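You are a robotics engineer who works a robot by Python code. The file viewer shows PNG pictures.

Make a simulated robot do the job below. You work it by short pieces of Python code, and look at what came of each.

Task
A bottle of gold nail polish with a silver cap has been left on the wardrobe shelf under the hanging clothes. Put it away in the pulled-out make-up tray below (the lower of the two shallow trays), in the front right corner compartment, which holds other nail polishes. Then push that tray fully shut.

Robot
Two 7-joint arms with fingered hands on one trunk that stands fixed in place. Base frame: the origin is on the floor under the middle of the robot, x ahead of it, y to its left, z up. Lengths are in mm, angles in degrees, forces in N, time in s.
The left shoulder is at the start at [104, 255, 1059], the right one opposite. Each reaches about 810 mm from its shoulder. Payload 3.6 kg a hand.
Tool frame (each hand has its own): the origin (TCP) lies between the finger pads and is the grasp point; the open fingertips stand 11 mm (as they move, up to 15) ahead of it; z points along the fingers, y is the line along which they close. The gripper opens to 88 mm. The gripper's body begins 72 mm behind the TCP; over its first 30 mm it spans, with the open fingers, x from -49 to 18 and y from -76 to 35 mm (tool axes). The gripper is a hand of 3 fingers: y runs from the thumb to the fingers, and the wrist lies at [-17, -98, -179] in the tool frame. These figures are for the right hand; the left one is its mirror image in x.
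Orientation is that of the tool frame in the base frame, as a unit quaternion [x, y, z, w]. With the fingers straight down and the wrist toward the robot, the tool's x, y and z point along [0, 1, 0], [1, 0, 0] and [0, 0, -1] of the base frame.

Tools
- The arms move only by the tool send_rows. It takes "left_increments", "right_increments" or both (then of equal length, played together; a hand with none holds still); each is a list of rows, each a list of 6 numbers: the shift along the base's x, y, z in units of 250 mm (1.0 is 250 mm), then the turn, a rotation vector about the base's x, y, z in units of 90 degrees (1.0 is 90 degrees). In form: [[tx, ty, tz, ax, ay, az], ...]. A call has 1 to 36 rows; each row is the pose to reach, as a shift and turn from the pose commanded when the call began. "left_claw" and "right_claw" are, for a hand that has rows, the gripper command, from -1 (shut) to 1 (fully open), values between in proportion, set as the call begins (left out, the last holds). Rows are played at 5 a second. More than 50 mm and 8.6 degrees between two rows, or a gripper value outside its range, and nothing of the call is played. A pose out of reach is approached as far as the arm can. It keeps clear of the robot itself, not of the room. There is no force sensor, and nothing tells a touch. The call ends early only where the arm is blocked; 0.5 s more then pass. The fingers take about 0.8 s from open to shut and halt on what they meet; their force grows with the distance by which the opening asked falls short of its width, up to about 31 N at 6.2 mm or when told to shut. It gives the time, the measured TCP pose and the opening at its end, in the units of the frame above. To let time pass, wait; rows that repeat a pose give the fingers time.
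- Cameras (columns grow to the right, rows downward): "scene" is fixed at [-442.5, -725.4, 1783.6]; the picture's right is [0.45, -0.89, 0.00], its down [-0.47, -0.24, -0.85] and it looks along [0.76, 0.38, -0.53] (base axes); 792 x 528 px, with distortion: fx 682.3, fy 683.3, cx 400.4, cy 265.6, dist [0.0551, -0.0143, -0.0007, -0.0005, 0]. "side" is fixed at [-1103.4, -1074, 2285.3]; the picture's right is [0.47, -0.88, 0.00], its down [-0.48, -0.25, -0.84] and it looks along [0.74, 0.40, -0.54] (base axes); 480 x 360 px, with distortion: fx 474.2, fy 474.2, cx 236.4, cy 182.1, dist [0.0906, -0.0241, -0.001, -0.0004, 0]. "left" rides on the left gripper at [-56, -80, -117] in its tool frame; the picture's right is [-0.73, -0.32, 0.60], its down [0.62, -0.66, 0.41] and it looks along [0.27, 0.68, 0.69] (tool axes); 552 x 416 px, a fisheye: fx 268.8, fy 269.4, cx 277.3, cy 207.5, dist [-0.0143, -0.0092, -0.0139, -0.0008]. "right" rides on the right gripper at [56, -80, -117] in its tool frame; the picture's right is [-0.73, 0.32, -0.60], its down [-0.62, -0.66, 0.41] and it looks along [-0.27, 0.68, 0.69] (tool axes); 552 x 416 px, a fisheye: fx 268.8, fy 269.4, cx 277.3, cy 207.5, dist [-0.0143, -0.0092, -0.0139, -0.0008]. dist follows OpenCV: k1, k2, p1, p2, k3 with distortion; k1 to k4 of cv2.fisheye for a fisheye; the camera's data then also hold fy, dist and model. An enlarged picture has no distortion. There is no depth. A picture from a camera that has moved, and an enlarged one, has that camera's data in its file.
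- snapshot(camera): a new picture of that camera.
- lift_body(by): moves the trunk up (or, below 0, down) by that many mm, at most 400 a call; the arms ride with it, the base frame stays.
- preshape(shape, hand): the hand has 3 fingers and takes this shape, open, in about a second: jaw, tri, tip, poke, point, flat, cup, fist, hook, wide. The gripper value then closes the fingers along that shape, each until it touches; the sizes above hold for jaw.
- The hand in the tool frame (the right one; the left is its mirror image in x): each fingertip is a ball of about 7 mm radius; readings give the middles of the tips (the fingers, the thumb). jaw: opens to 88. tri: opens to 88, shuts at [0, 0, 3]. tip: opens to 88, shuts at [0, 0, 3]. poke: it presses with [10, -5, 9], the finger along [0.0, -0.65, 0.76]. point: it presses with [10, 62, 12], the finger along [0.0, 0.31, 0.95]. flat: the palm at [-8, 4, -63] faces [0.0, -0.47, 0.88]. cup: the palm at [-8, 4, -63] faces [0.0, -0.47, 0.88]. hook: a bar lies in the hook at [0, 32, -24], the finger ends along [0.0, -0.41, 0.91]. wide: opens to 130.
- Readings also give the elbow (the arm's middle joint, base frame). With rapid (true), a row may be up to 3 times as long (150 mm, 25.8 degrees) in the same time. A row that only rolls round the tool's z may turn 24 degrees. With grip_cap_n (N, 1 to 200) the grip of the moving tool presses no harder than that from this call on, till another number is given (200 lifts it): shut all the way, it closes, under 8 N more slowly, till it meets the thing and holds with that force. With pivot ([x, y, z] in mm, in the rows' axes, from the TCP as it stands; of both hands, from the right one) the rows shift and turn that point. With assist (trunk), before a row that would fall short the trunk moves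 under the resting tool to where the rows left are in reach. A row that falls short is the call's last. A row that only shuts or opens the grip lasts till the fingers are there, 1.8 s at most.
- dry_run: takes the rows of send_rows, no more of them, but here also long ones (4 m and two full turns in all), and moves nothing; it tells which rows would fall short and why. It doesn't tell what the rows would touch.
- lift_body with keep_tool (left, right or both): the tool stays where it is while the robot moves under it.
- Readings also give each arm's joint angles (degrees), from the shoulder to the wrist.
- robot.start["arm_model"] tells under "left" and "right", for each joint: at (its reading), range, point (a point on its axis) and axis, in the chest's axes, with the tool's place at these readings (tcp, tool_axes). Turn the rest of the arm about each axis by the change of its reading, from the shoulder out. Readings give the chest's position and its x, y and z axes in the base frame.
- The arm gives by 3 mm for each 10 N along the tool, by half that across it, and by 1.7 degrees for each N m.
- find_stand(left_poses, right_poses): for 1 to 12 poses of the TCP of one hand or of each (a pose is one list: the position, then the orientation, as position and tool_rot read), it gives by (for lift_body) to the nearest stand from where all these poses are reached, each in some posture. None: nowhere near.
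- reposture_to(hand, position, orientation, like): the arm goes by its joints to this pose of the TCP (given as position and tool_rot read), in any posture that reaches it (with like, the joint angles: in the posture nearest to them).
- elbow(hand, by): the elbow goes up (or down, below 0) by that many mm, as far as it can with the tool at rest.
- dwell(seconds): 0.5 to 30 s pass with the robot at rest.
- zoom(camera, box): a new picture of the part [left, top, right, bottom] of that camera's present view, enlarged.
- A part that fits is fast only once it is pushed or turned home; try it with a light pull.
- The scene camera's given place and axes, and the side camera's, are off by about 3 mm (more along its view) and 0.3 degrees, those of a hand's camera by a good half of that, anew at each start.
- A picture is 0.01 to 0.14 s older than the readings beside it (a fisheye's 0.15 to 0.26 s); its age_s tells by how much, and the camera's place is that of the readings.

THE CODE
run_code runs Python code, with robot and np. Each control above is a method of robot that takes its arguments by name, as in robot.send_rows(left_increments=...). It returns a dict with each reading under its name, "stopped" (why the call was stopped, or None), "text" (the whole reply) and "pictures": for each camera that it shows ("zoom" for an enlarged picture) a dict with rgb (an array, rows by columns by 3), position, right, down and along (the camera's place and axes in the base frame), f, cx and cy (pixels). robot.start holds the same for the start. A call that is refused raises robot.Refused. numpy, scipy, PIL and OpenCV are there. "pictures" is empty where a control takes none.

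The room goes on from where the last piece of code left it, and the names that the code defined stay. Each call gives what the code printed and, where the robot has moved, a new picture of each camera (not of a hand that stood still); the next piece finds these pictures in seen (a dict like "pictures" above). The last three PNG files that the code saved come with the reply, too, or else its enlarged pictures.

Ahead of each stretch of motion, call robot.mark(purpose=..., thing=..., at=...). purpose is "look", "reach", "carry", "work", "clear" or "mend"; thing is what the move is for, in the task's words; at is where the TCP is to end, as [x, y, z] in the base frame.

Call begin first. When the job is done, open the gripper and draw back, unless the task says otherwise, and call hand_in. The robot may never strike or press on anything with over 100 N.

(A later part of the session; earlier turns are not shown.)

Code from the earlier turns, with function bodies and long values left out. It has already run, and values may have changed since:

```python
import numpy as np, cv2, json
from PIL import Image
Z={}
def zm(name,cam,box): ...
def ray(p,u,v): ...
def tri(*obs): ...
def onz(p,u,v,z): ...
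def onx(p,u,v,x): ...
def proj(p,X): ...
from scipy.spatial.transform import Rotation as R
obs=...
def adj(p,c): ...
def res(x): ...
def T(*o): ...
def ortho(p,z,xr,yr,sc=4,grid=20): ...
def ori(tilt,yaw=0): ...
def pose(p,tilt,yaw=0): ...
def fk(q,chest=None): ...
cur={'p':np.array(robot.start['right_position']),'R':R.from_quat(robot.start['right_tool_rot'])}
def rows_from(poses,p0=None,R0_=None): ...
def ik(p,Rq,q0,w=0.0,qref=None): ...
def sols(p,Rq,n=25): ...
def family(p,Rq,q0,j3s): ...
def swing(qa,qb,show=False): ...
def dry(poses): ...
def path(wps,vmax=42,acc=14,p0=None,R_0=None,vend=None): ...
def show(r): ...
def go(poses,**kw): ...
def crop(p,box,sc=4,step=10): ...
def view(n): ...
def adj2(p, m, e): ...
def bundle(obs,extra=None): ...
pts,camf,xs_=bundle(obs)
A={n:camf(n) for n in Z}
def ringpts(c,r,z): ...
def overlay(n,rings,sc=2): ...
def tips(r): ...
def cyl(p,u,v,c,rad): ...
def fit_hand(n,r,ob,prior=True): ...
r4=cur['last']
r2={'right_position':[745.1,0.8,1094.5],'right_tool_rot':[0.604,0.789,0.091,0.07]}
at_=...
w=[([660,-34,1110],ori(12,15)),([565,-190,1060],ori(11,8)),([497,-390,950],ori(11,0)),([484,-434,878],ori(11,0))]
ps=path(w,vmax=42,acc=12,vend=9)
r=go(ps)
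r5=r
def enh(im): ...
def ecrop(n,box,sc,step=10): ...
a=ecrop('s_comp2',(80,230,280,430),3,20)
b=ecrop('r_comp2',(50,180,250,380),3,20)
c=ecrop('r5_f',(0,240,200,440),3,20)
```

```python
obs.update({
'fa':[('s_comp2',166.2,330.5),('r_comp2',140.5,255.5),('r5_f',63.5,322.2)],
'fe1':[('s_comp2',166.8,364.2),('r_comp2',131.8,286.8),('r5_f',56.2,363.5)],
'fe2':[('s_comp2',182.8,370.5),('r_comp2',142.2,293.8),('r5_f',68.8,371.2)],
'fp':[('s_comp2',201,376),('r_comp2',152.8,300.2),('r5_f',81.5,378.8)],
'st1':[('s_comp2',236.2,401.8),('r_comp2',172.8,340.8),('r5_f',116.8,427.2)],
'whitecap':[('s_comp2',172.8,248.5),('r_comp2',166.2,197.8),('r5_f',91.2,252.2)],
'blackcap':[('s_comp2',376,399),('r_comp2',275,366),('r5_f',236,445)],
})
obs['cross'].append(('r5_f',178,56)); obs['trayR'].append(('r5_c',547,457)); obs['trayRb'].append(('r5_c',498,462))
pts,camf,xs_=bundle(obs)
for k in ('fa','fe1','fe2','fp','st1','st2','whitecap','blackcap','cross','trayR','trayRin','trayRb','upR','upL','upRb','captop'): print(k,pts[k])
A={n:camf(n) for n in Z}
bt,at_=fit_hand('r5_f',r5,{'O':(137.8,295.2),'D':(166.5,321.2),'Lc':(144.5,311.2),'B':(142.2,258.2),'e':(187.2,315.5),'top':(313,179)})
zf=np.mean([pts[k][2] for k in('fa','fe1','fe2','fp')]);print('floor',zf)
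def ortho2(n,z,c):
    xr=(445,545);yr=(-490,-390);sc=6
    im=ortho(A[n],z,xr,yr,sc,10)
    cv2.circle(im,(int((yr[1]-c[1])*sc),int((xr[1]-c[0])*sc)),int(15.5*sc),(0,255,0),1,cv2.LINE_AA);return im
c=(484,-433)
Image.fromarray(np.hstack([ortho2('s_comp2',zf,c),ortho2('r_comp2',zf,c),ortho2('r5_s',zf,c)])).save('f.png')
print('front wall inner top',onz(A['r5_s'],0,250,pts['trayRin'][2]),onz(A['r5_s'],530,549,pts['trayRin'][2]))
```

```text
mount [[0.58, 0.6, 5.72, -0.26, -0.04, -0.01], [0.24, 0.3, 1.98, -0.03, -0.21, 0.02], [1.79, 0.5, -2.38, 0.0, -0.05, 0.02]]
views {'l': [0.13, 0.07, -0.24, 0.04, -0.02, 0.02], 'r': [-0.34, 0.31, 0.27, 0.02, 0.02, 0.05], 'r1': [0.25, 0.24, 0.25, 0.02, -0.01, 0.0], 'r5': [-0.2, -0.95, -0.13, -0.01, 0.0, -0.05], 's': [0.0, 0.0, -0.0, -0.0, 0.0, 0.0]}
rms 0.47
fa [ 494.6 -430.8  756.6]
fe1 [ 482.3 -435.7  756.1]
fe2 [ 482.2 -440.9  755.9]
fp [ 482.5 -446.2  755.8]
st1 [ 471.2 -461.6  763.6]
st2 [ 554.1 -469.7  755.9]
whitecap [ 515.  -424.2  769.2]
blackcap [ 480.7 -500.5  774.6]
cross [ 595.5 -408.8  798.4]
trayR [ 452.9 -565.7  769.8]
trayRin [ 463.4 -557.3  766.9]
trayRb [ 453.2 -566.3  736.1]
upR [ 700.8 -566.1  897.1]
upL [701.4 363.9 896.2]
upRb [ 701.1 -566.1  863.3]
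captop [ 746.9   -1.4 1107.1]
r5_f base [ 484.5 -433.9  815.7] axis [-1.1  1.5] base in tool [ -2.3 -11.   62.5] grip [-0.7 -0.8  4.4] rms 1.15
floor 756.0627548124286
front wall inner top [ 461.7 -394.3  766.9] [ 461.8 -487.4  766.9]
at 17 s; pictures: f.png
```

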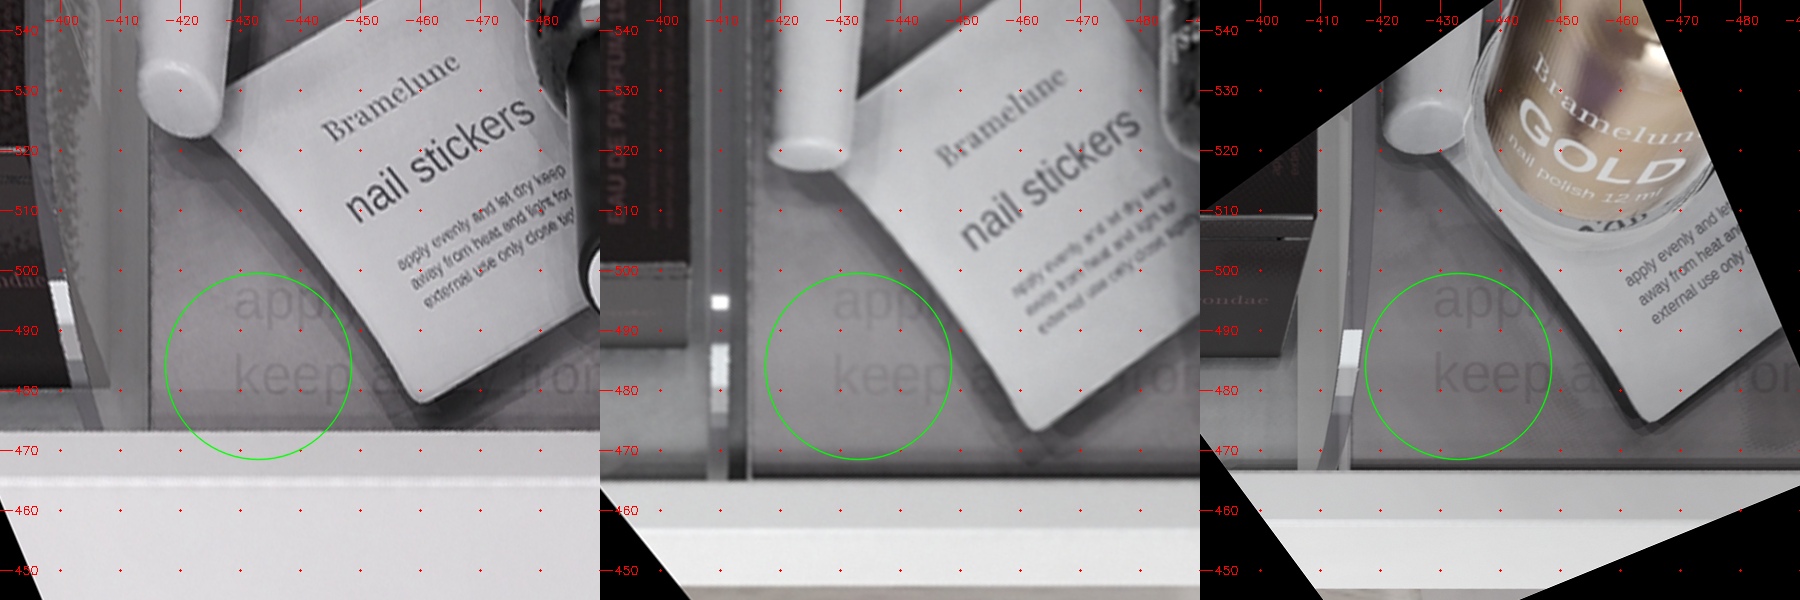

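```python
PL=cur['p']+[-0.5,2.4,-60.3]; RP=ori(10,0)
ps=path([(cur['p']+[-0.5,2.4,-22],RP),(PL,RP)],vmax=15,acc=6,vend=2.5); print(len(ps),dry(ps))
robot.mark(purpose='carry',thing='bottle of gold nail polish',at=PL.tolist())
r=go(ps); r6=r
zm('r6_f','right',[180,180,360,370]); A['r6_f']=camf('r6_f')
zm('r6_s','right',[170,240,270,340]); A['r6_s']=camf('r6_s')
Image.fromarray(crop(Z['r6_f'],(60,130,360,400),3,20)).save('b.png');Image.fromarray(Z['r6_s']['rgb']).save('a.png')
```

```text
9 OK
{'stopped': None, 'time_s': 19.2, 'right_position': [483.8, -429.8, 819.5], 'right_tool_rot': [0.706, 0.703, 0.061, 0.062], 'right_gripper_width': 4.1, 'right_shape': 'jaw', 'right_fingertips': [[9.3, 7.3, 4.0], [-9.9, 7.3, 3.8], [-0.1, -14.0, 3.7]], 'right_joint angles': [65.7, 95.9, -71.7, 126.7, 41.2, -38.3, 57.3], 'right_elbow': [105.4, -568.9, 1068.6], "right joints allow a turn about the tool's z of": [120.0, -10.0], 'chest position': [89.4, -1.3, 1062.8], 'chest axes': [[0.975, 0.0004, -0.2224], [0.0, 1.0, 0.0016], [0.2224, -0.0016, 0.975]]}
r6_f {'position': [385.5, -371.2, 920.9], 'right': [0.2076, -0.7332, 0.6476], 'down': [-0.5845, -0.6238, -0.5189], 'along': [0.7843, -0.2707, -0.5581], 'f': 652.0, 'cx': 299.8, 'cy': 69.7, 'age_s': 0.237} (552, 552, 3)
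r6_s {'position': [385.5, -371.2, 920.9], 'right': [0.2076, -0.7332, 0.6476], 'down': [-0.5845, -0.6238, -0.5189], 'along': [0.7843, -0.2707, -0.5581], 'f': 1212.0, 'cx': 575.7, 'cy': -146.8, 'age_s': 0.237} (552, 552, 3)
at 19 s; pictures: scene, right, side, b.png, a.png
```

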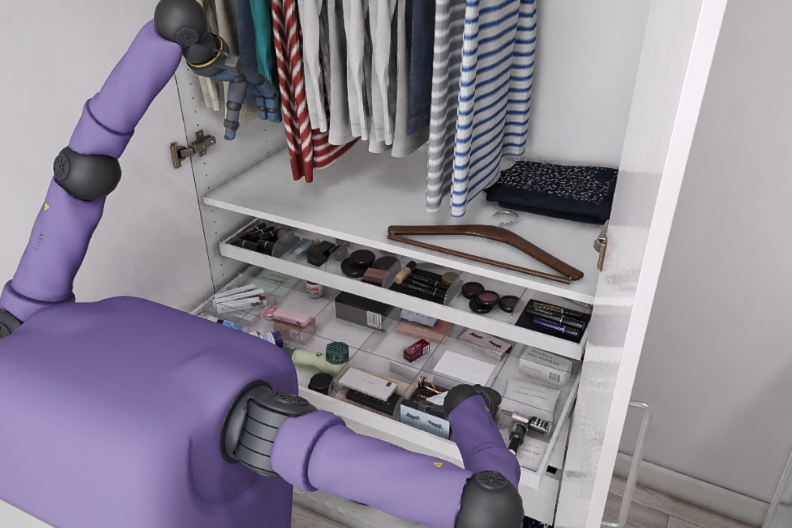

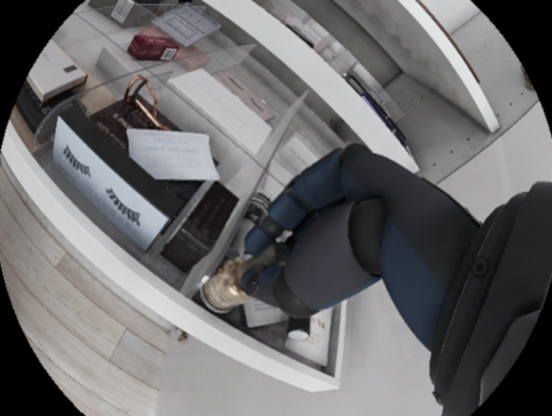

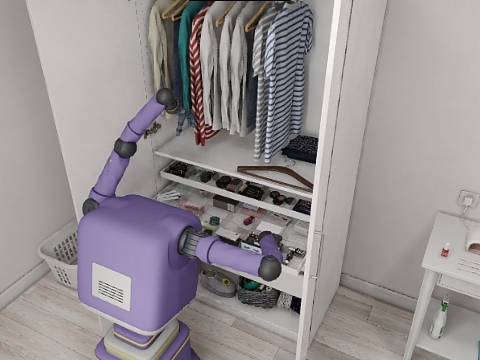

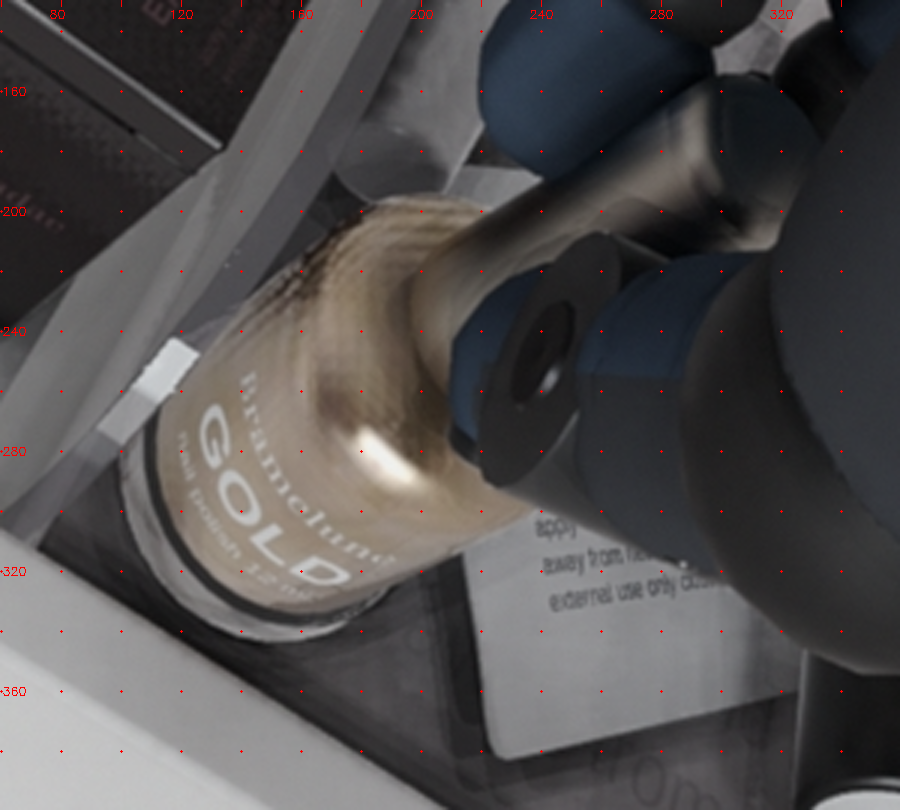

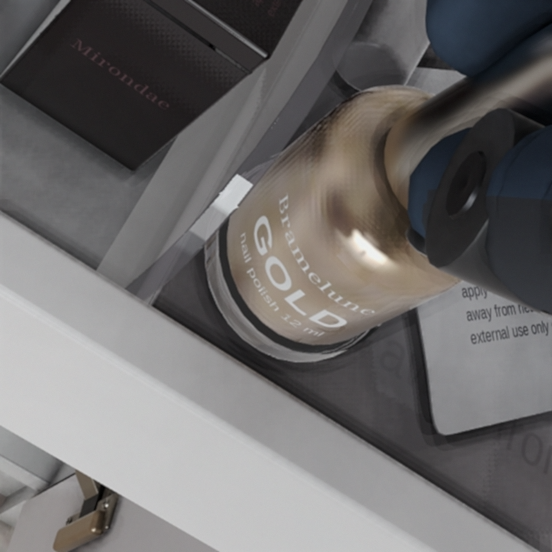

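```python
obs['st1'].append(('r6_f',227.5,381.8))
obs['perf1']=[('r5_s',128,161),('r6_s',136,171)]
obs['perf2']=[('r5_s',236,65),('r6_s',266,58)]
obs['fa2']=[('r5_s',377,341),('r6_s',392,358)]
pts,camf,xs_=bundle(obs)
A={n:camf(n) for n in Z}
for k in ('fa','fe1','fe2','fp','fa2','st1','perf1','perf2','trayR','upR'): print(k,pts[k])
bt,at_=fit_hand('r6_f',r6,{'O':(138.2,295.2),'D':(166.8,320.7),'Lc':(144.8,311),'B':(142.5,258.2),'e':(187.5,315),'top':(313,179)})
zm('r6_z','right',[195,275,255,330]); A['r6_z']=camf('r6_z')
im=np.ascontiguousarray(Z['r6_z']['rgb']); im=(255*(im/255.)**0.6).astype(np.uint8)
Image.fromarray(cv2.resize(im,None,fx=2,fy=2,interpolation=cv2.INTER_CUBIC)).save('a.png')
```

```text
mount [[0.54, 0.69, 4.76, -0.26, -0.04, -0.01], [0.31, 0.22, 2.28, -0.03, -0.23, 0.01], [1.77, 0.48, -2.29, 0.02, -0.04, 0.03]]
views {'l': [0.14, 0.06, -0.26, 0.04, -0.02, 0.02], 'r': [-0.34, 0.29, 0.26, 0.02, 0.02, 0.06], 'r1': [0.3, 0.33, 0.24, 0.03, -0.01, 0.0], 'r5': [0.08, -0.87, -0.7, -0.02, -0.0, -0.04], 'r6': [-0.35, -0.07, 0.51, 0.0, 0.0, -0.01], 's': [0.0, 0.0, -0.0, -0.0, 0.0, 0.0]}
rms 0.47
fa [ 495.2 -430.8  755.6]
fe1 [ 482.9 -435.7  755.1]
fe2 [ 482.8 -440.8  755. ]
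fp [ 483.1 -446.2  754.8]
fa2 [ 484.1 -455.1  751. ]
st1 [ 471.8 -461.6  762.6]
perf1 [ 492.9 -405.1  740.7]
perf2 [ 494.9 -405.4  780.6]
trayR [ 453.5 -565.8  768.9]
upR [ 701.7 -566.2  896.4]
r6_f base [ 484.3 -431.1  756.1] axis [0.2 1.4] base in tool [ -1.2 -10.5  62.6] grip [ 0.1 -0.1  4.5] rms 1.08
r6_z {'position': [385.5, -371.2, 920.9], 'right': [0.2076, -0.7332, 0.6476], 'down': [-0.5845, -0.6238, -0.5189], 'along': [0.7843, -0.2707, -0.5581], 'f': 2059.2, 'cx': 716.9, 'cy': -513.8, 'age_s': 0.237} (552, 552, 3)
at 19 s; pictures: a.png
```

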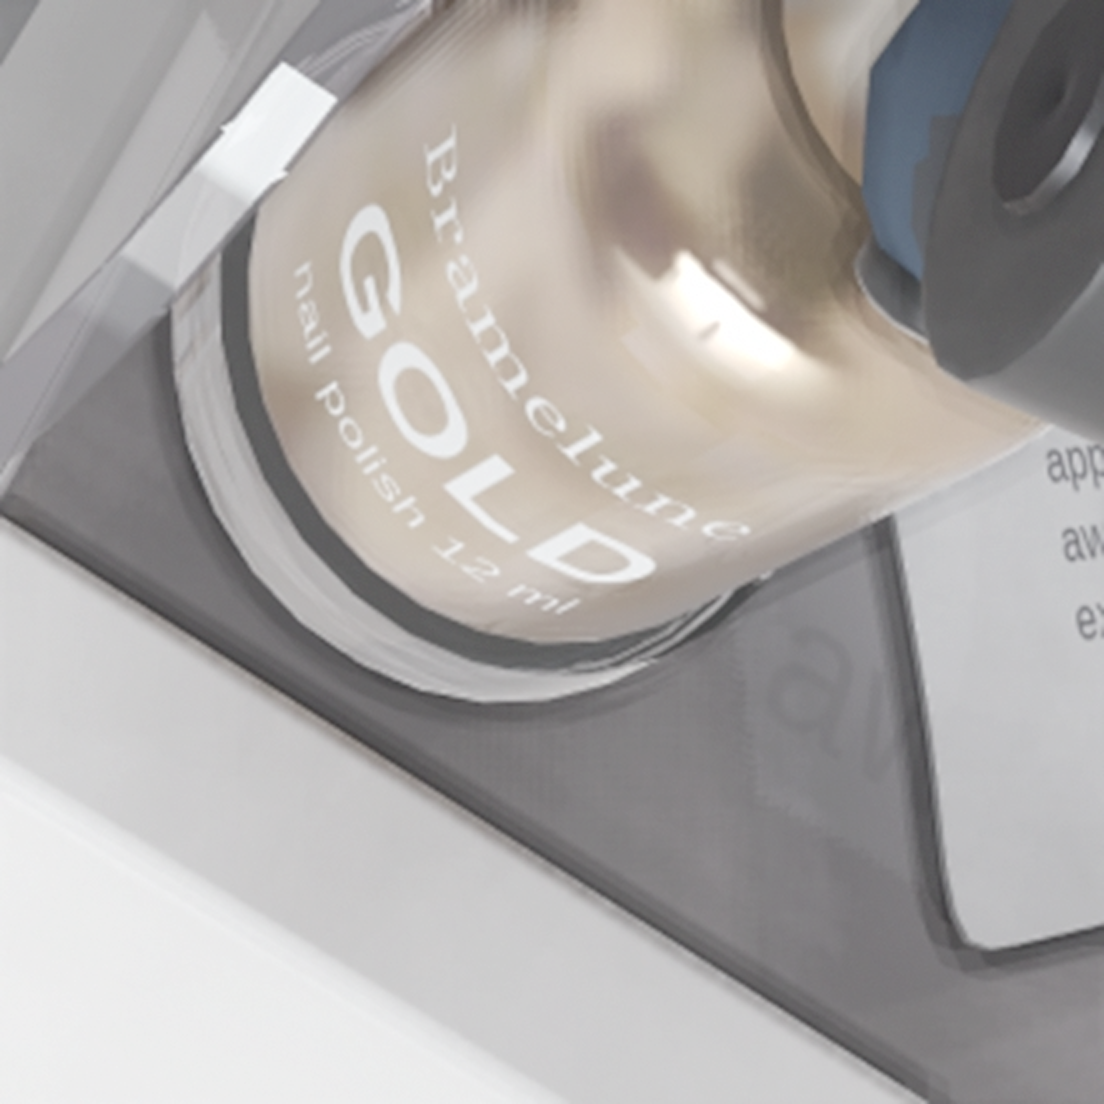

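```python
r=go([(cur['p']+[0,0,-2],RP)])
zm('r7_f','right',[180,180,360,370])
robot.mark(purpose='clear',thing='bottle of gold nail polish',at=cur['p'].tolist())
r=go([(cur['p'],RP)],right_claw=1.0); r8=r
zm('r8_f','right',[180,180,360,370]); A['r8_f']=camf('r8_f')
Image.fromarray(np.hstack([crop(Z['r7_f'],(60,130,360,400),3,20),crop(Z['r8_f'],(60,130,360,400),3,20)])).save('b.png')
```

```text
{'stopped': None, 'time_s': 19.7, 'right_position': [483.6, -429.9, 817.2], 'right_tool_rot': [0.706, 0.703, 0.061, 0.063], 'right_gripper_width': 4.1, 'right_shape': 'jaw', 'right_fingertips': [[9.3, 7.3, 4.0], [-9.9, 7.3, 3.8], [-0.1, -14.0, 3.7]], 'right_joint angles': [65.6, 95.7, -71.9, 126.5, 40.7, -38.1, 57.6], 'right_elbow': [105.5, -568.1, 1066.8], "right joints allow a turn about the tool's z of": [120.0, -10.0], 'chest position': [89.4, -1.3, 1062.8], 'chest axes': [[0.975, 0.0004, -0.2224], [0.0, 1.0, 0.0016], [0.2224, -0.0016, 0.975]]}
r7_f {'position': [386.1, -372.3, 918.9], 'right': [0.2054, -0.7334, 0.648], 'down': [-0.5858, -0.6226, -0.5188], 'along': [0.784, -0.273, -0.5575], 'f': 652.0, 'cx': 299.8, 'cy': 69.7, 'age_s': 0.238} (552, 552, 3)
{'stopped': None, 'time_s': 21.2, 'right_position': [483.5, -429.7, 817.5], 'right_tool_rot': [0.706, 0.703, 0.061, 0.063], 'right_gripper_width': 83.3, 'right_shape': 'jaw', 'right_fingertips': [[10.4, 50.7, 4.6], [-9.8, 50.3, 4.1], [0.5, -52.8, 0.1]], 'right_joint angles': [65.6, 95.7, -71.9, 126.5, 40.8, -38.1, 57.5], 'right_elbow': [105.5, -568.1, 1066.8], "right joints allow a turn about the tool's z of": [120.0, -10.0], 'chest position': [89.4, -1.3, 1062.8], 'chest axes': [[0.975, 0.0003, -0.2223], [0.0, 1.0, 0.0016], [0.2223, -0.0015, 0.975]]}
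r8_f {'position': [386.0, -372.2, 919.1], 'right': [0.2057, -0.7329, 0.6484], 'down': [-0.5852, -0.6232, -0.5187], 'along': [0.7843, -0.2728, -0.5572], 'f': 652.0, 'cx': 299.8, 'cy': 69.7, 'age_s': 0.223} (552, 552, 3)
at 21 s; pictures: scene, right, side, b.png
```

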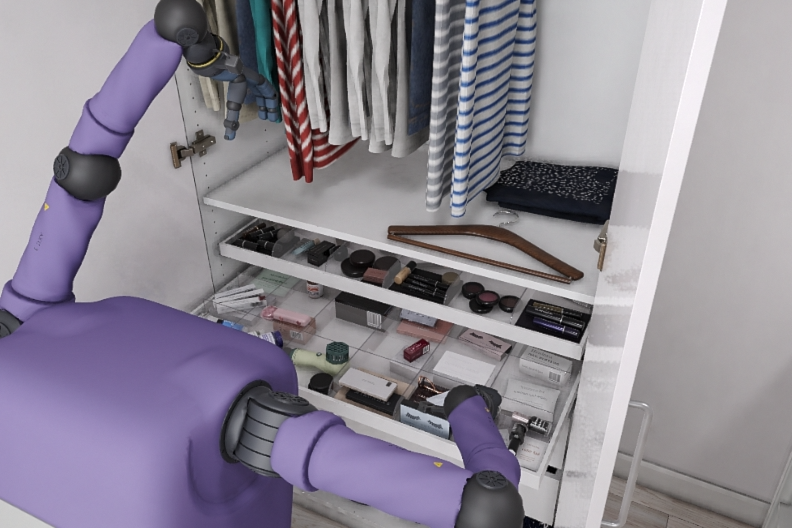

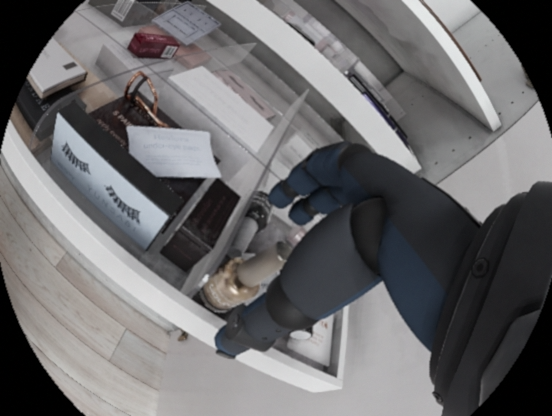

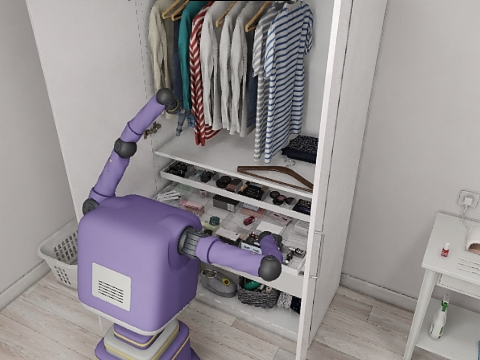

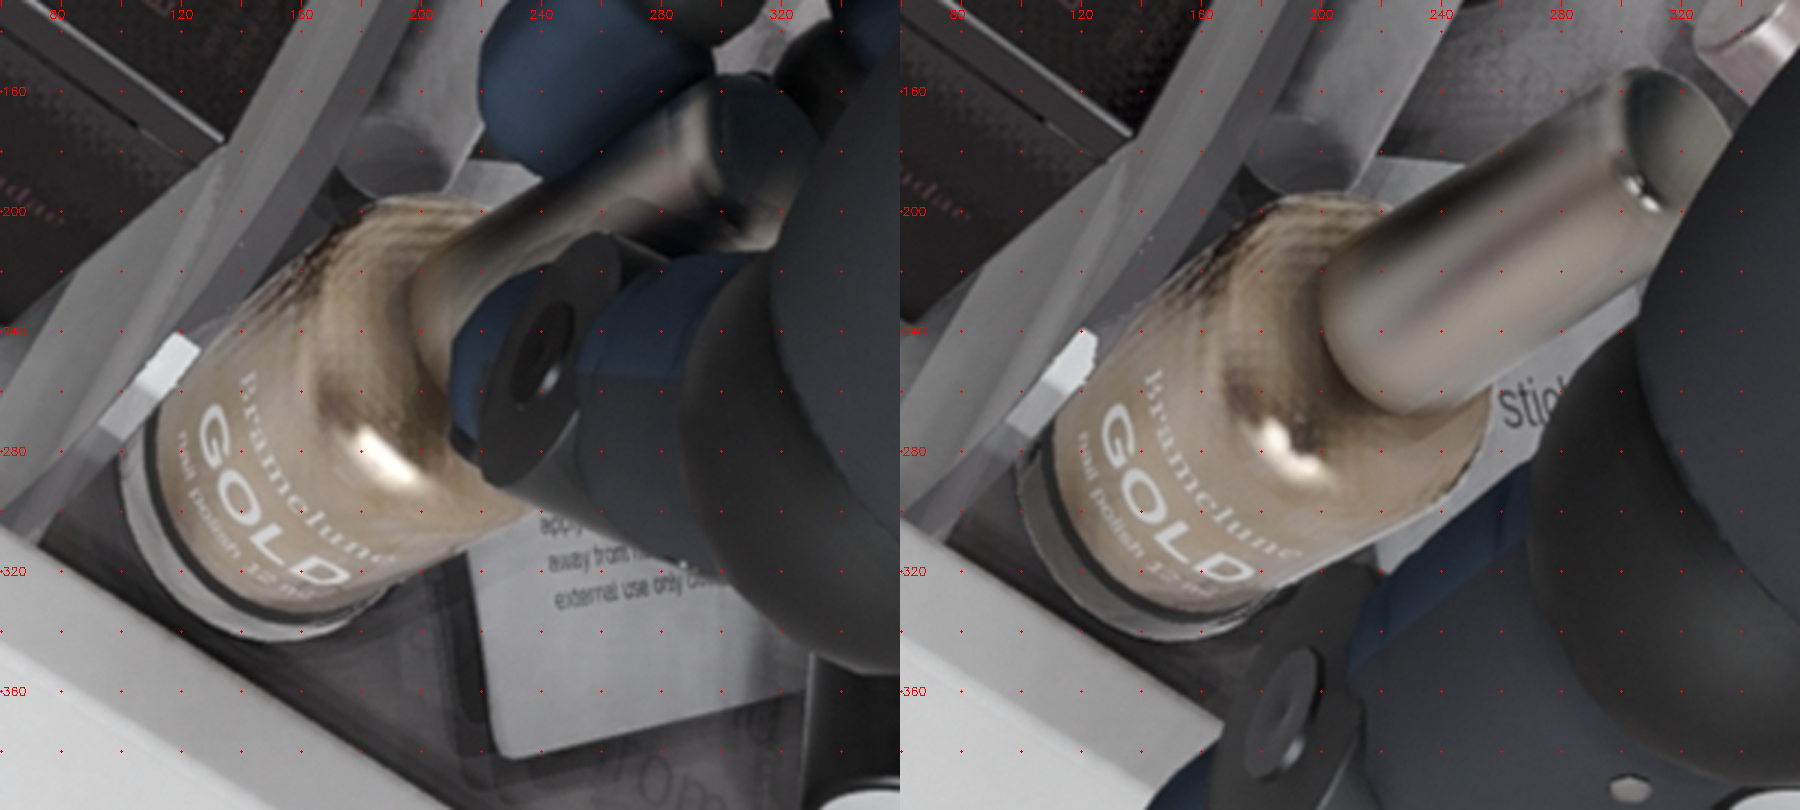

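```python
TIP=np.array([0,50.7,3.5])
def tcp_for(tip,Rq): return np.array(tip,float)-Rq.apply(TIP)
for tilt in (25,35):
  for y in (-150,-200,-250,-300):
    Rp=ori(tilt,0)
    s0=tcp_for([430,y,752],Rp); e0=tcp_for([697,y,752],Rp)
    w=[([482,-431,852],ori(11,0)),([440,-405,862],ori(14,0)),([392,(y*2-400)/3,810],ori(tilt-6,0)),(s0,Rp)]
    ps=path(w,vmax=35,acc=10)
    print(tilt,y,len(ps),s0,dry(ps+[((s0+e0)/2,Rp),(e0,Rp),(e0+[-120,-20,40],Rp)])[:200])
print('drawer below',onx(A['s_all'],620,496,701),onx(A['s_all'],612,524,701),onx(A['s_comp'],545,462,701))
```

```text
25 -150 15 [ 382.6 -150.   733.7] row 5, 6, 7, 8, 9, 10, 11, 12, 13, 14, 15, 16 (row 5: joint 4 at its end (1 is at the shoulder); short by 5.0 mm and 0.0 degrees; another posture of the arm reaches the last pose; with assist the robo
25 -200 14 [ 382.6 -200.   733.7] row 5, 6, 7, 8, 9, 10, 11, 12, 13, 14, 15 (row 5: joint 4 at its end (1 is at the shoulder); short by 3.0 mm and 0.0 degrees; another posture of the arm reaches the last pose; with assist the robot lo
25 -250 13 [ 382.6 -250.   733.7] row 6, 7, 8, 9, 10, 11, 12, 13, 14 (row 6: joint 4 at its end (1 is at the shoulder); short by 34.0 mm and 1.0 degrees; another posture of the arm reaches the last pose; with assist the robot looks fo
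25 -300 12 [ 382.6 -300.   733.7] row 6, 7, 8, 9, 10, 11, 12, 13 (row 6: joint 4 at its end (1 is at the shoulder); short by 34.0 mm and 2.0 degrees; another posture of the arm reaches the last pose; with assist the robot looks for a 
35 -150 15 [ 386.5 -150.   725.8] row 5, 6, 7, 8, 9, 10, 11, 12, 13, 14, 15, 16 (row 5: joint 4 at its end (1 is at the shoulder); short by 9.0 mm and 1.0 degrees; another posture of the arm reaches the last pose; with assist the robo
35 -200 14 [ 386.5 -200.   725.8] row 5, 6, 7, 8, 9, 10, 11, 12, 13, 14, 15 (row 5: joint 4 at its end (1 is at the shoulder); short by 7.0 mm and 1.0 degrees; another posture of the arm reaches the last pose; with assist the robot lo
35 -250 13 [ 386.5 -250.   725.8] row 5, 6, 7, 8, 9, 10, 11, 12, 13, 14 (row 5: joint 4 at its end (1 is at the shoulder); short by 5.0 mm and 0.0 degrees; another posture of the arm reaches the last pose; with assist the robot looks 
35 -300 12 [ 386.5 -300.   725.8] row 5, 6, 7, 8, 9, 10, 11, 12, 13 (row 5: joint 4 at its end (1 is at the shoulder); short by 6.0 mm and 1.0 degrees; another posture of the arm reaches the last pose; with assist the robot looks for 
drawer below [ 701.  -573.3  434.5] [ 701.  -568.6  359.1] [ 701.  -570.8  500.1]
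at 21 s; pictures: scene, side
```

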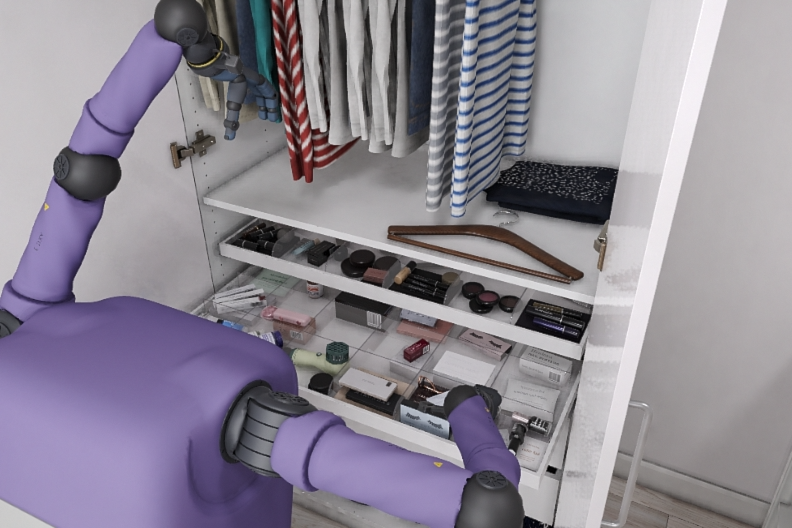

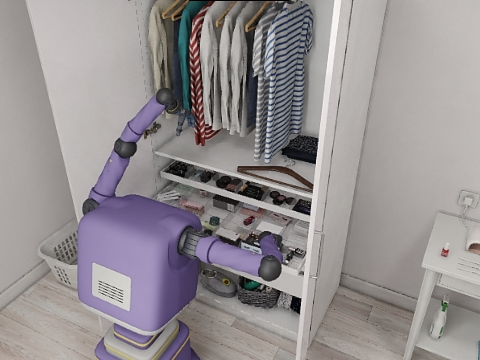

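```python
q=np.array(r8['right_joint angles']);q[3]=144;pp=fk(q)[2];print('min dist',np.linalg.norm(pp[5]-pp[1]))
SH=np.array([106,-256,1059.])
def wd(ps): return min(np.linalg.norm(p+Rq.apply([-17,-98,-179])-SH) for p,Rq in ps)
cands={}
for tilt in (42,50):
  for y in (-260,-300,-340):
    Rp=ori(tilt,0)
    s0=tcp_for([436,y,752],Rp); e0=tcp_for([697,y,752],Rp)
    w=[([480,-435,843],ori(13,0)),([445,-442,838],ori(22,0)),([408,-425,785],ori(tilt-10,0)),([394,(y-425)/2,738],ori(tilt-2,0)),(s0,Rp)]
    ps=path(w,vmax=35,acc=10); cands[tilt,y]=ps
    print(tilt,y,len(ps),s0,round(wd(ps)),dry(ps+[((s0+e0)/2,Rp),(e0,Rp),(e0+[-120,-20,40],Rp)])[:200])
```

```text
min dist 241.80010786968109
42 -260 13 [ 396.  -260.   720.7] 279 OK
42 -300 12 [ 396.  -300.   720.7] 279 OK
42 -340 11 [ 396.  -340.   720.7] 278 OK
50 -260 14 [ 400.7 -260.   715.4] 280 OK
50 -300 13 [ 400.7 -300.   715.4] 280 OK
50 -340 12 [ 400.7 -340.   715.4] 280 OK
at 21 s; pictures: scene, side
```

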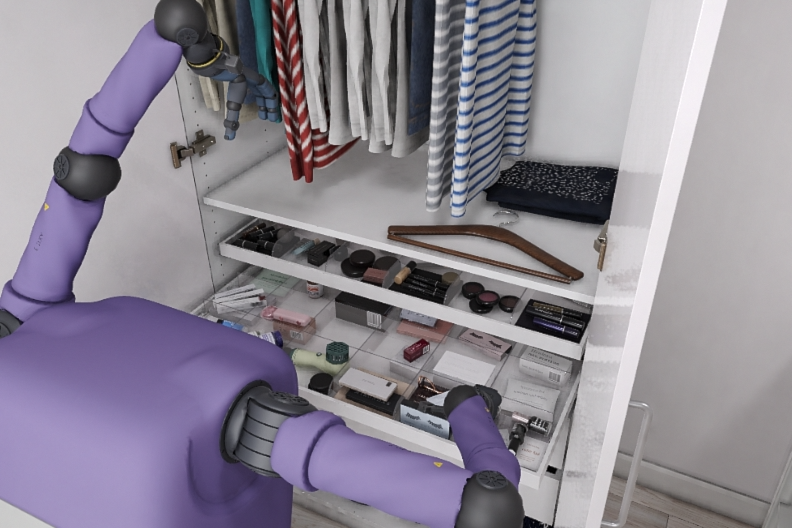

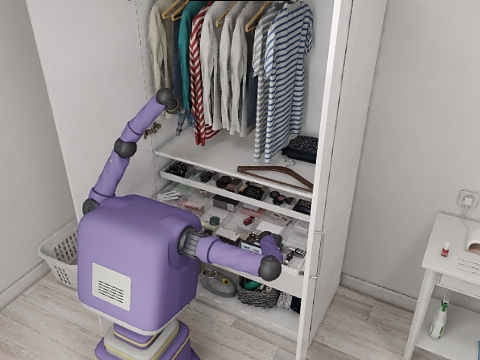

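```python
tilt,y=45,-280
Rp=ori(tilt,0)
s0=tcp_for([436,y,752],Rp); e0=tcp_for([697,y,752],Rp)
w=[([481,-434,846],ori(13,0)),([443,-442,842],ori(22,0)),([404,-425,788],ori(tilt-10,0)),([391,(y-425)/2,740],ori(tilt-2,0)),(s0,Rp)]
ps=path(w,vmax=32,acc=9)
FT=np.array([[10.4,50.7,4.6],[-9.8,50.3,4.1],[0.5,-52.8,0.1]])
allp=[(cur['p'],cur['R'])]+ps
def clr(t):
    dr=max(np.hypot(t[0]-484,t[1]+431)-8.5,0);cap=np.hypot(dr,max(t[2]-831,0))-9
    rim=np.hypot(max(453.5-t[0],0),max(t[2]-769,0))-9
    box=np.hypot(max(463-t[0],0),max(t[2]-(812 if t[1]>-395 else 798),0))-9
    return cap,rim,box
for (p0_,Ra),(p1_,Rb) in zip(allp[:-1],allp[1:]):
    m=np.min([clr(t) for a in np.linspace(0,1,6) for t in (p0_+(p1_-p0_)*a)+(R.from_rotvec((Rb*Ra.inv()).as_rotvec()*a)*Ra).apply(FT)],0)
    print(p1_,'finger',p1_+Rb.apply(FT[0]),'clear cap/rim/box',m)
print(len(ps),round(wd(ps)),dry(ps+[((s0+e0)/2,Rp),(e0,Rp),(e0+[-120,-20,40],Rp)]))
```

```text
[ 483.5 -431.7  820.3] finger [ 534.2 -421.3  824.8] clear cap/rim/box [33.3 34.4 13. ]
[ 483.  -432.3  833.6] finger [ 533.7 -421.9  838.6] clear cap/rim/box [33.1 38.4 17.8]
[ 478.  -435.2  845.8] finger [ 528.3 -424.8  853.8] clear cap/rim/box [33.  49.9 31.6]
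[ 453.8 -440.8  843.7] finger [ 503.1 -430.4  856.2] clear cap/rim/box [18.4 60.2 41.2]
[ 432.6 -441.   836. ] finger [ 480.5 -430.6  853.3] clear cap/rim/box [13.3 66.5 46.3]
[ 415.5 -434.8  812.7] finger [ 461.5 -424.4  834.5] clear cap/rim/box [ 4.  56.5 27.5]
[ 403.3 -423.9  786.2] finger [ 447.3 -413.5  811.8] clear cap/rim/box [ 6.3 34.2 11.8]
[ 396.3 -401.7  765.6] finger [ 438.5 -391.3  794. ] clear cap/rim/box [19.9 20.2 11.2]
[ 392.2 -374.8  750.2] finger [ 433.1 -364.4  780.4] clear cap/rim/box [32.6 14.3 15.5]
[ 391.  -346.3  737.5] finger [ 431.1 -335.9  768.9] clear cap/rim/box [51.8 13.  20.9]
[ 392.4 -318.3  727.6] finger [ 431.9 -307.9  759.7] clear cap/rim/box [74.6 12.6 22.1]
[ 394.8 -297.3  722. ] finger [ 433.9 -286.9  754.5] clear cap/rim/box [98.2 10.6 20.1]
[ 396.8 -284.5  719.4] finger [ 435.9 -274.1  752. ] clear cap/rim/box [116.4   8.6  18.1]
[ 397.7 -280.   718.6] finger [ 436.8 -269.6  751.2] clear cap/rim/box [127.6   7.7  17.2]
14 276 OK
at 21 s; pictures: scene, side
```

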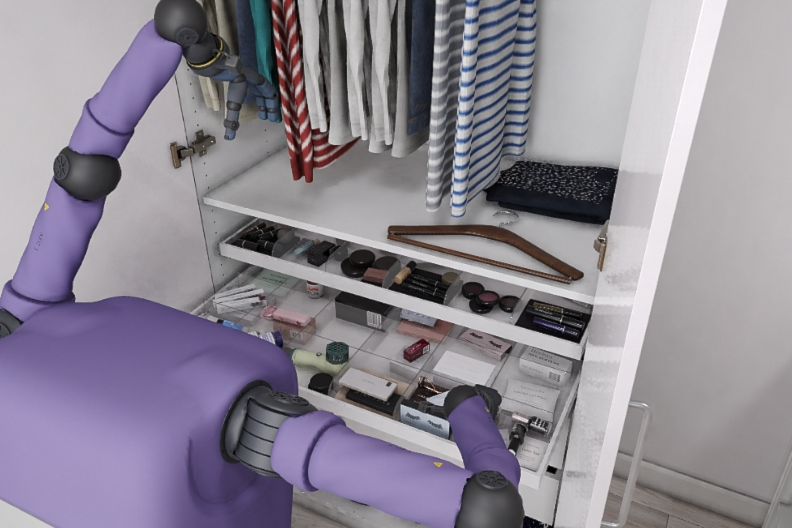

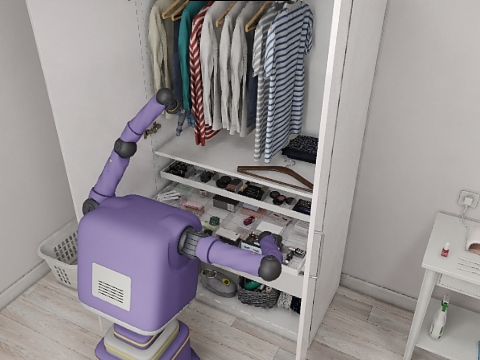

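```python
w=[([480,-437,850],ori(13,0)),([440,-456,853],ori(21,0)),([402,-458,822],ori(30,0)),([388,-420,765],ori(39,0)),([388,-345,728],ori(44,0)),(s0,Rp)]
ps=path(w,vmax=34,acc=9)
allp=[(cur['p'],cur['R'])]+ps
mm=[]
for (p0_,Ra),(p1_,Rb) in zip(allp[:-1],allp[1:]):
    m=np.min([clr(t) for a in np.linspace(0,1,6) for t in (p0_+(p1_-p0_)*a)+(R.from_rotvec((Rb*Ra.inv()).as_rotvec()*a)*Ra).apply(FT)],0); mm.append(m)
    print(p1_,'finger',p1_+Rb.apply(FT[0]),'clear cap/rim/box',m)
d=dry(ps+[((s0+e0)/2,Rp),(e0,Rp),(e0+[-120,-20,40],Rp)])
print(len(ps),round(wd(ps)),d)
if d=='OK' and np.min(mm,0)[0]>15:
    robot.mark(purpose='reach',thing='make-up tray',at=s0.tolist())
    r=go(ps); r9=r; print(tips(r))
    zm('r9_f','right',[180,110,380,310]); zm('s9_c','scene',[430,340,600,500])
```

```text
[ 483.5 -431.8  820.1] finger [ 534.2 -421.4  824.5] clear cap/rim/box [33.3 34.4 13. ]
[ 483.  -432.7  832.6] finger [ 533.6 -422.3  837.6] clear cap/rim/box [33.1 38.1 17.5]
[ 479.6 -437.4  850.2] finger [ 530.  -427.   857.3] clear cap/rim/box [33.4 49.1 30.6]
[ 455.9 -451.   852.6] finger [ 505.5 -440.6  863.9] clear cap/rim/box [27.2 64.5 44. ]
[ 427.3 -456.9  848.8] finger [ 475.6 -446.5  864.9] clear cap/rim/box [24.9 73.5 56.9]
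[ 404.4 -458.   826.3] finger [ 451.  -447.6  847. ] clear cap/rim/box [21.4 69.  41.4]
[ 393.7 -448.9  798.4] finger [ 438.2 -438.5  823.1] clear cap/rim/box [23.  47.2 26.3]
[ 388.6 -429.   773.5] finger [ 431.5 -418.6  801. ] clear cap/rim/box [28.9 29.8 22.1]
[ 388.  -404.   753.2] finger [ 429.5 -393.6  782.7] clear cap/rim/box [36.1 18.7 22.7]
[ 388.  -375.4  738.1] finger [ 428.4 -365.   769.1] clear cap/rim/box [40.3 16.1 24.5]
[ 388.  -344.8  728. ] finger [ 427.7 -334.4  759.9] clear cap/rim/box [55.  16.1 25.6]
[ 390.5 -316.7  722.2] finger [ 429.8 -306.3  754.6] clear cap/rim/box [77.8 14.7 24.2]
[ 394.2 -296.6  719.5] finger [ 433.4 -286.2  752. ] clear cap/rim/box [100.5  11.1  20.6]
[ 396.8 -284.3  718.7] finger [ 435.9 -273.9  751.3] clear cap/rim/box [117.3   8.6  18.1]
[ 397.7 -280.   718.6] finger [ 436.8 -269.6  751.2] clear cap/rim/box [127.8   7.7  17.2]
15 281 OK
{'stopped': None, 'time_s': 24.8, 'right_position': [397.4, -276.9, 720.7], 'right_tool_rot': [0.655, 0.651, 0.271, 0.271], 'right_gripper_width': 83.2, 'right_shape': 'jaw', 'right_fingertips': [[10.4, 50.7, 4.6], [-9.8, 50.3, 4.1], [0.5, -52.8, 0.1]], 'right_joint angles': [58.8, 66.0, -121.4, 132.0, -62.2, -89.0, 119.6], 'right_elbow': [199.3, -528.7, 946.8], "right joints allow a turn about the tool's z of": [140.0, -80.0], 'chest position': [87.3, -0.8, 1063.3], 'chest axes': [[0.9753, 0.0003, -0.2208], [0.0, 1.0, 0.0012], [0.2208, -0.0012, 0.9753]]}
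[[ 436.5 -266.8  753.4]
 [ 435.8 -287.   753.4]
 [ 360.2 -276.1  683.2]]
r9_f {'position': [257.8, -220.1, 748.1], 'right': [-0.2014, -0.7331, 0.6497], 'down': [-0.184, -0.6231, -0.7602], 'along': [0.962, -0.2726, -0.0093], 'f': 666.1, 'cx': 267.5, 'cy': 268.2, 'age_s': 0.225} (552, 552, 3)
s9_c {'position': [-442.5, -725.4, 1783.6], 'right': [0.4476, -0.8942, 0.0], 'down': [-0.4734, -0.237, -0.8484], 'along': [0.7586, 0.3798, -0.5294], 'f': 2250.5, 'cx': 19.6, 'cy': -244.1, 'age_s': 0.091} (524, 792, 3)
at 25 s; pictures: scene, right, side, 160_zoom.png, 161_zoom.png
```

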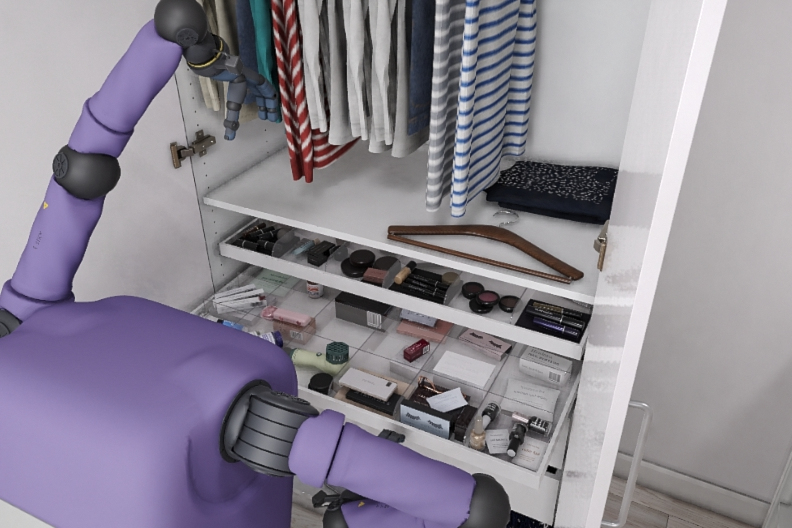

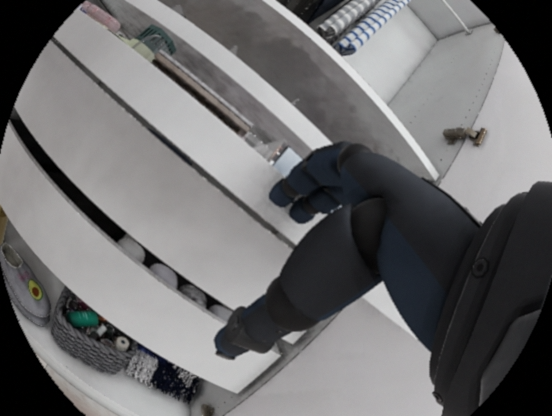

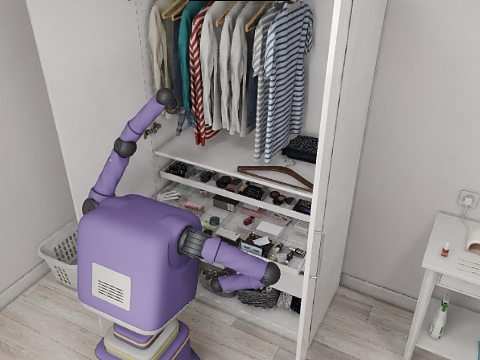

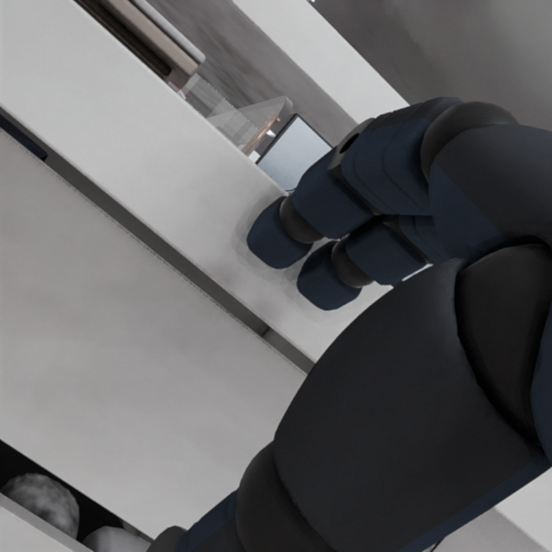

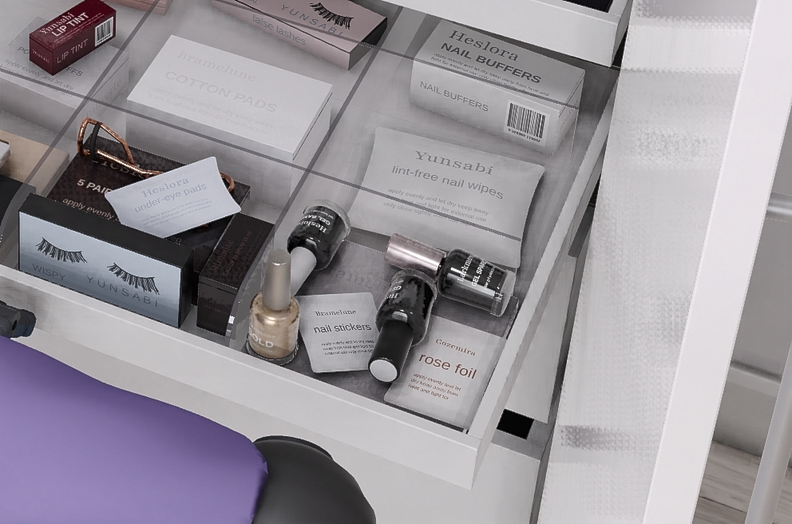

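```python
e1=tcp_for([693,y,751],Rp)
ps=path([(e1,Rp)],vmax=17,acc=1.6); d=dry(ps); print(len(ps),e1,d); assert d=='OK'
robot.mark(purpose='work',thing='make-up tray',at=e1.tolist())
r=go(ps); r10=r; print(tips(r))
zm('r10_f','right',[180,110,380,310]); zm('s10_r','scene',[490,310,610,450]); zm('s10_l','scene',[190,220,330,340])
```

```text
26 [ 654.7 -280.   717.6] OK
{'stopped': None, 'time_s': 30.3, 'right_position': [654.5, -276.5, 718.7], 'right_tool_rot': [0.655, 0.652, 0.271, 0.272], 'right_gripper_width': 88.0, 'right_shape': 'jaw', 'right_fingertips': [[9.6, 51.1, 2.5], [-9.4, 51.4, 2.6], [0.5, -52.8, 0.1]], 'right_joint angles': [75.6, 48.7, -106.3, 94.2, -37.8, -57.4, 125.2], 'right_elbow': [302.1, -472.2, 947.3], "right joints allow a turn about the tool's z of": [220.0, -100.0], 'chest position': [89.0, -0.9, 1062.1], 'chest axes': [[0.9748, 0.0002, -0.2231], [0.0, 1.0, 0.0011], [0.2231, -0.0011, 0.9748]]}
[[ 692.4 -267.1  753.1]
 [ 692.6 -286.1  753.3]
 [ 617.3 -275.8  681.2]]
r10_f {'position': [515.9, -220.4, 745.1], 'right': [-0.2014, -0.7354, 0.647], 'down': [-0.1799, -0.6216, -0.7625], 'along': [0.9628, -0.27, -0.0072], 'f': 666.1, 'cx': 267.5, 'cy': 268.2, 'age_s': 0.218} (552, 552, 3)
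s10_r {'position': [-442.5, -725.4, 1783.6], 'right': [0.4476, -0.8942, 0.0], 'down': [-0.4734, -0.237, -0.8484], 'along': [0.7586, 0.3798, -0.5294], 'f': 2566.4, 'cx': -164.3, 'cy': -166.2, 'age_s': 0.085} (524, 792, 3)
s10_l {'position': [-442.5, -725.4, 1783.6], 'right': [0.4476, -0.8942, 0.0], 'down': [-0.4734, -0.237, -0.8484], 'along': [0.7586, 0.3798, -0.5294], 'f': 2985.5, 'cx': 1007.6, 'cy': 198.9, 'age_s': 0.085} (524, 792, 3)
at 30 s; pictures: scene, right, side, 165_zoom.png, 166_zoom.png, 167_zoom.png
```

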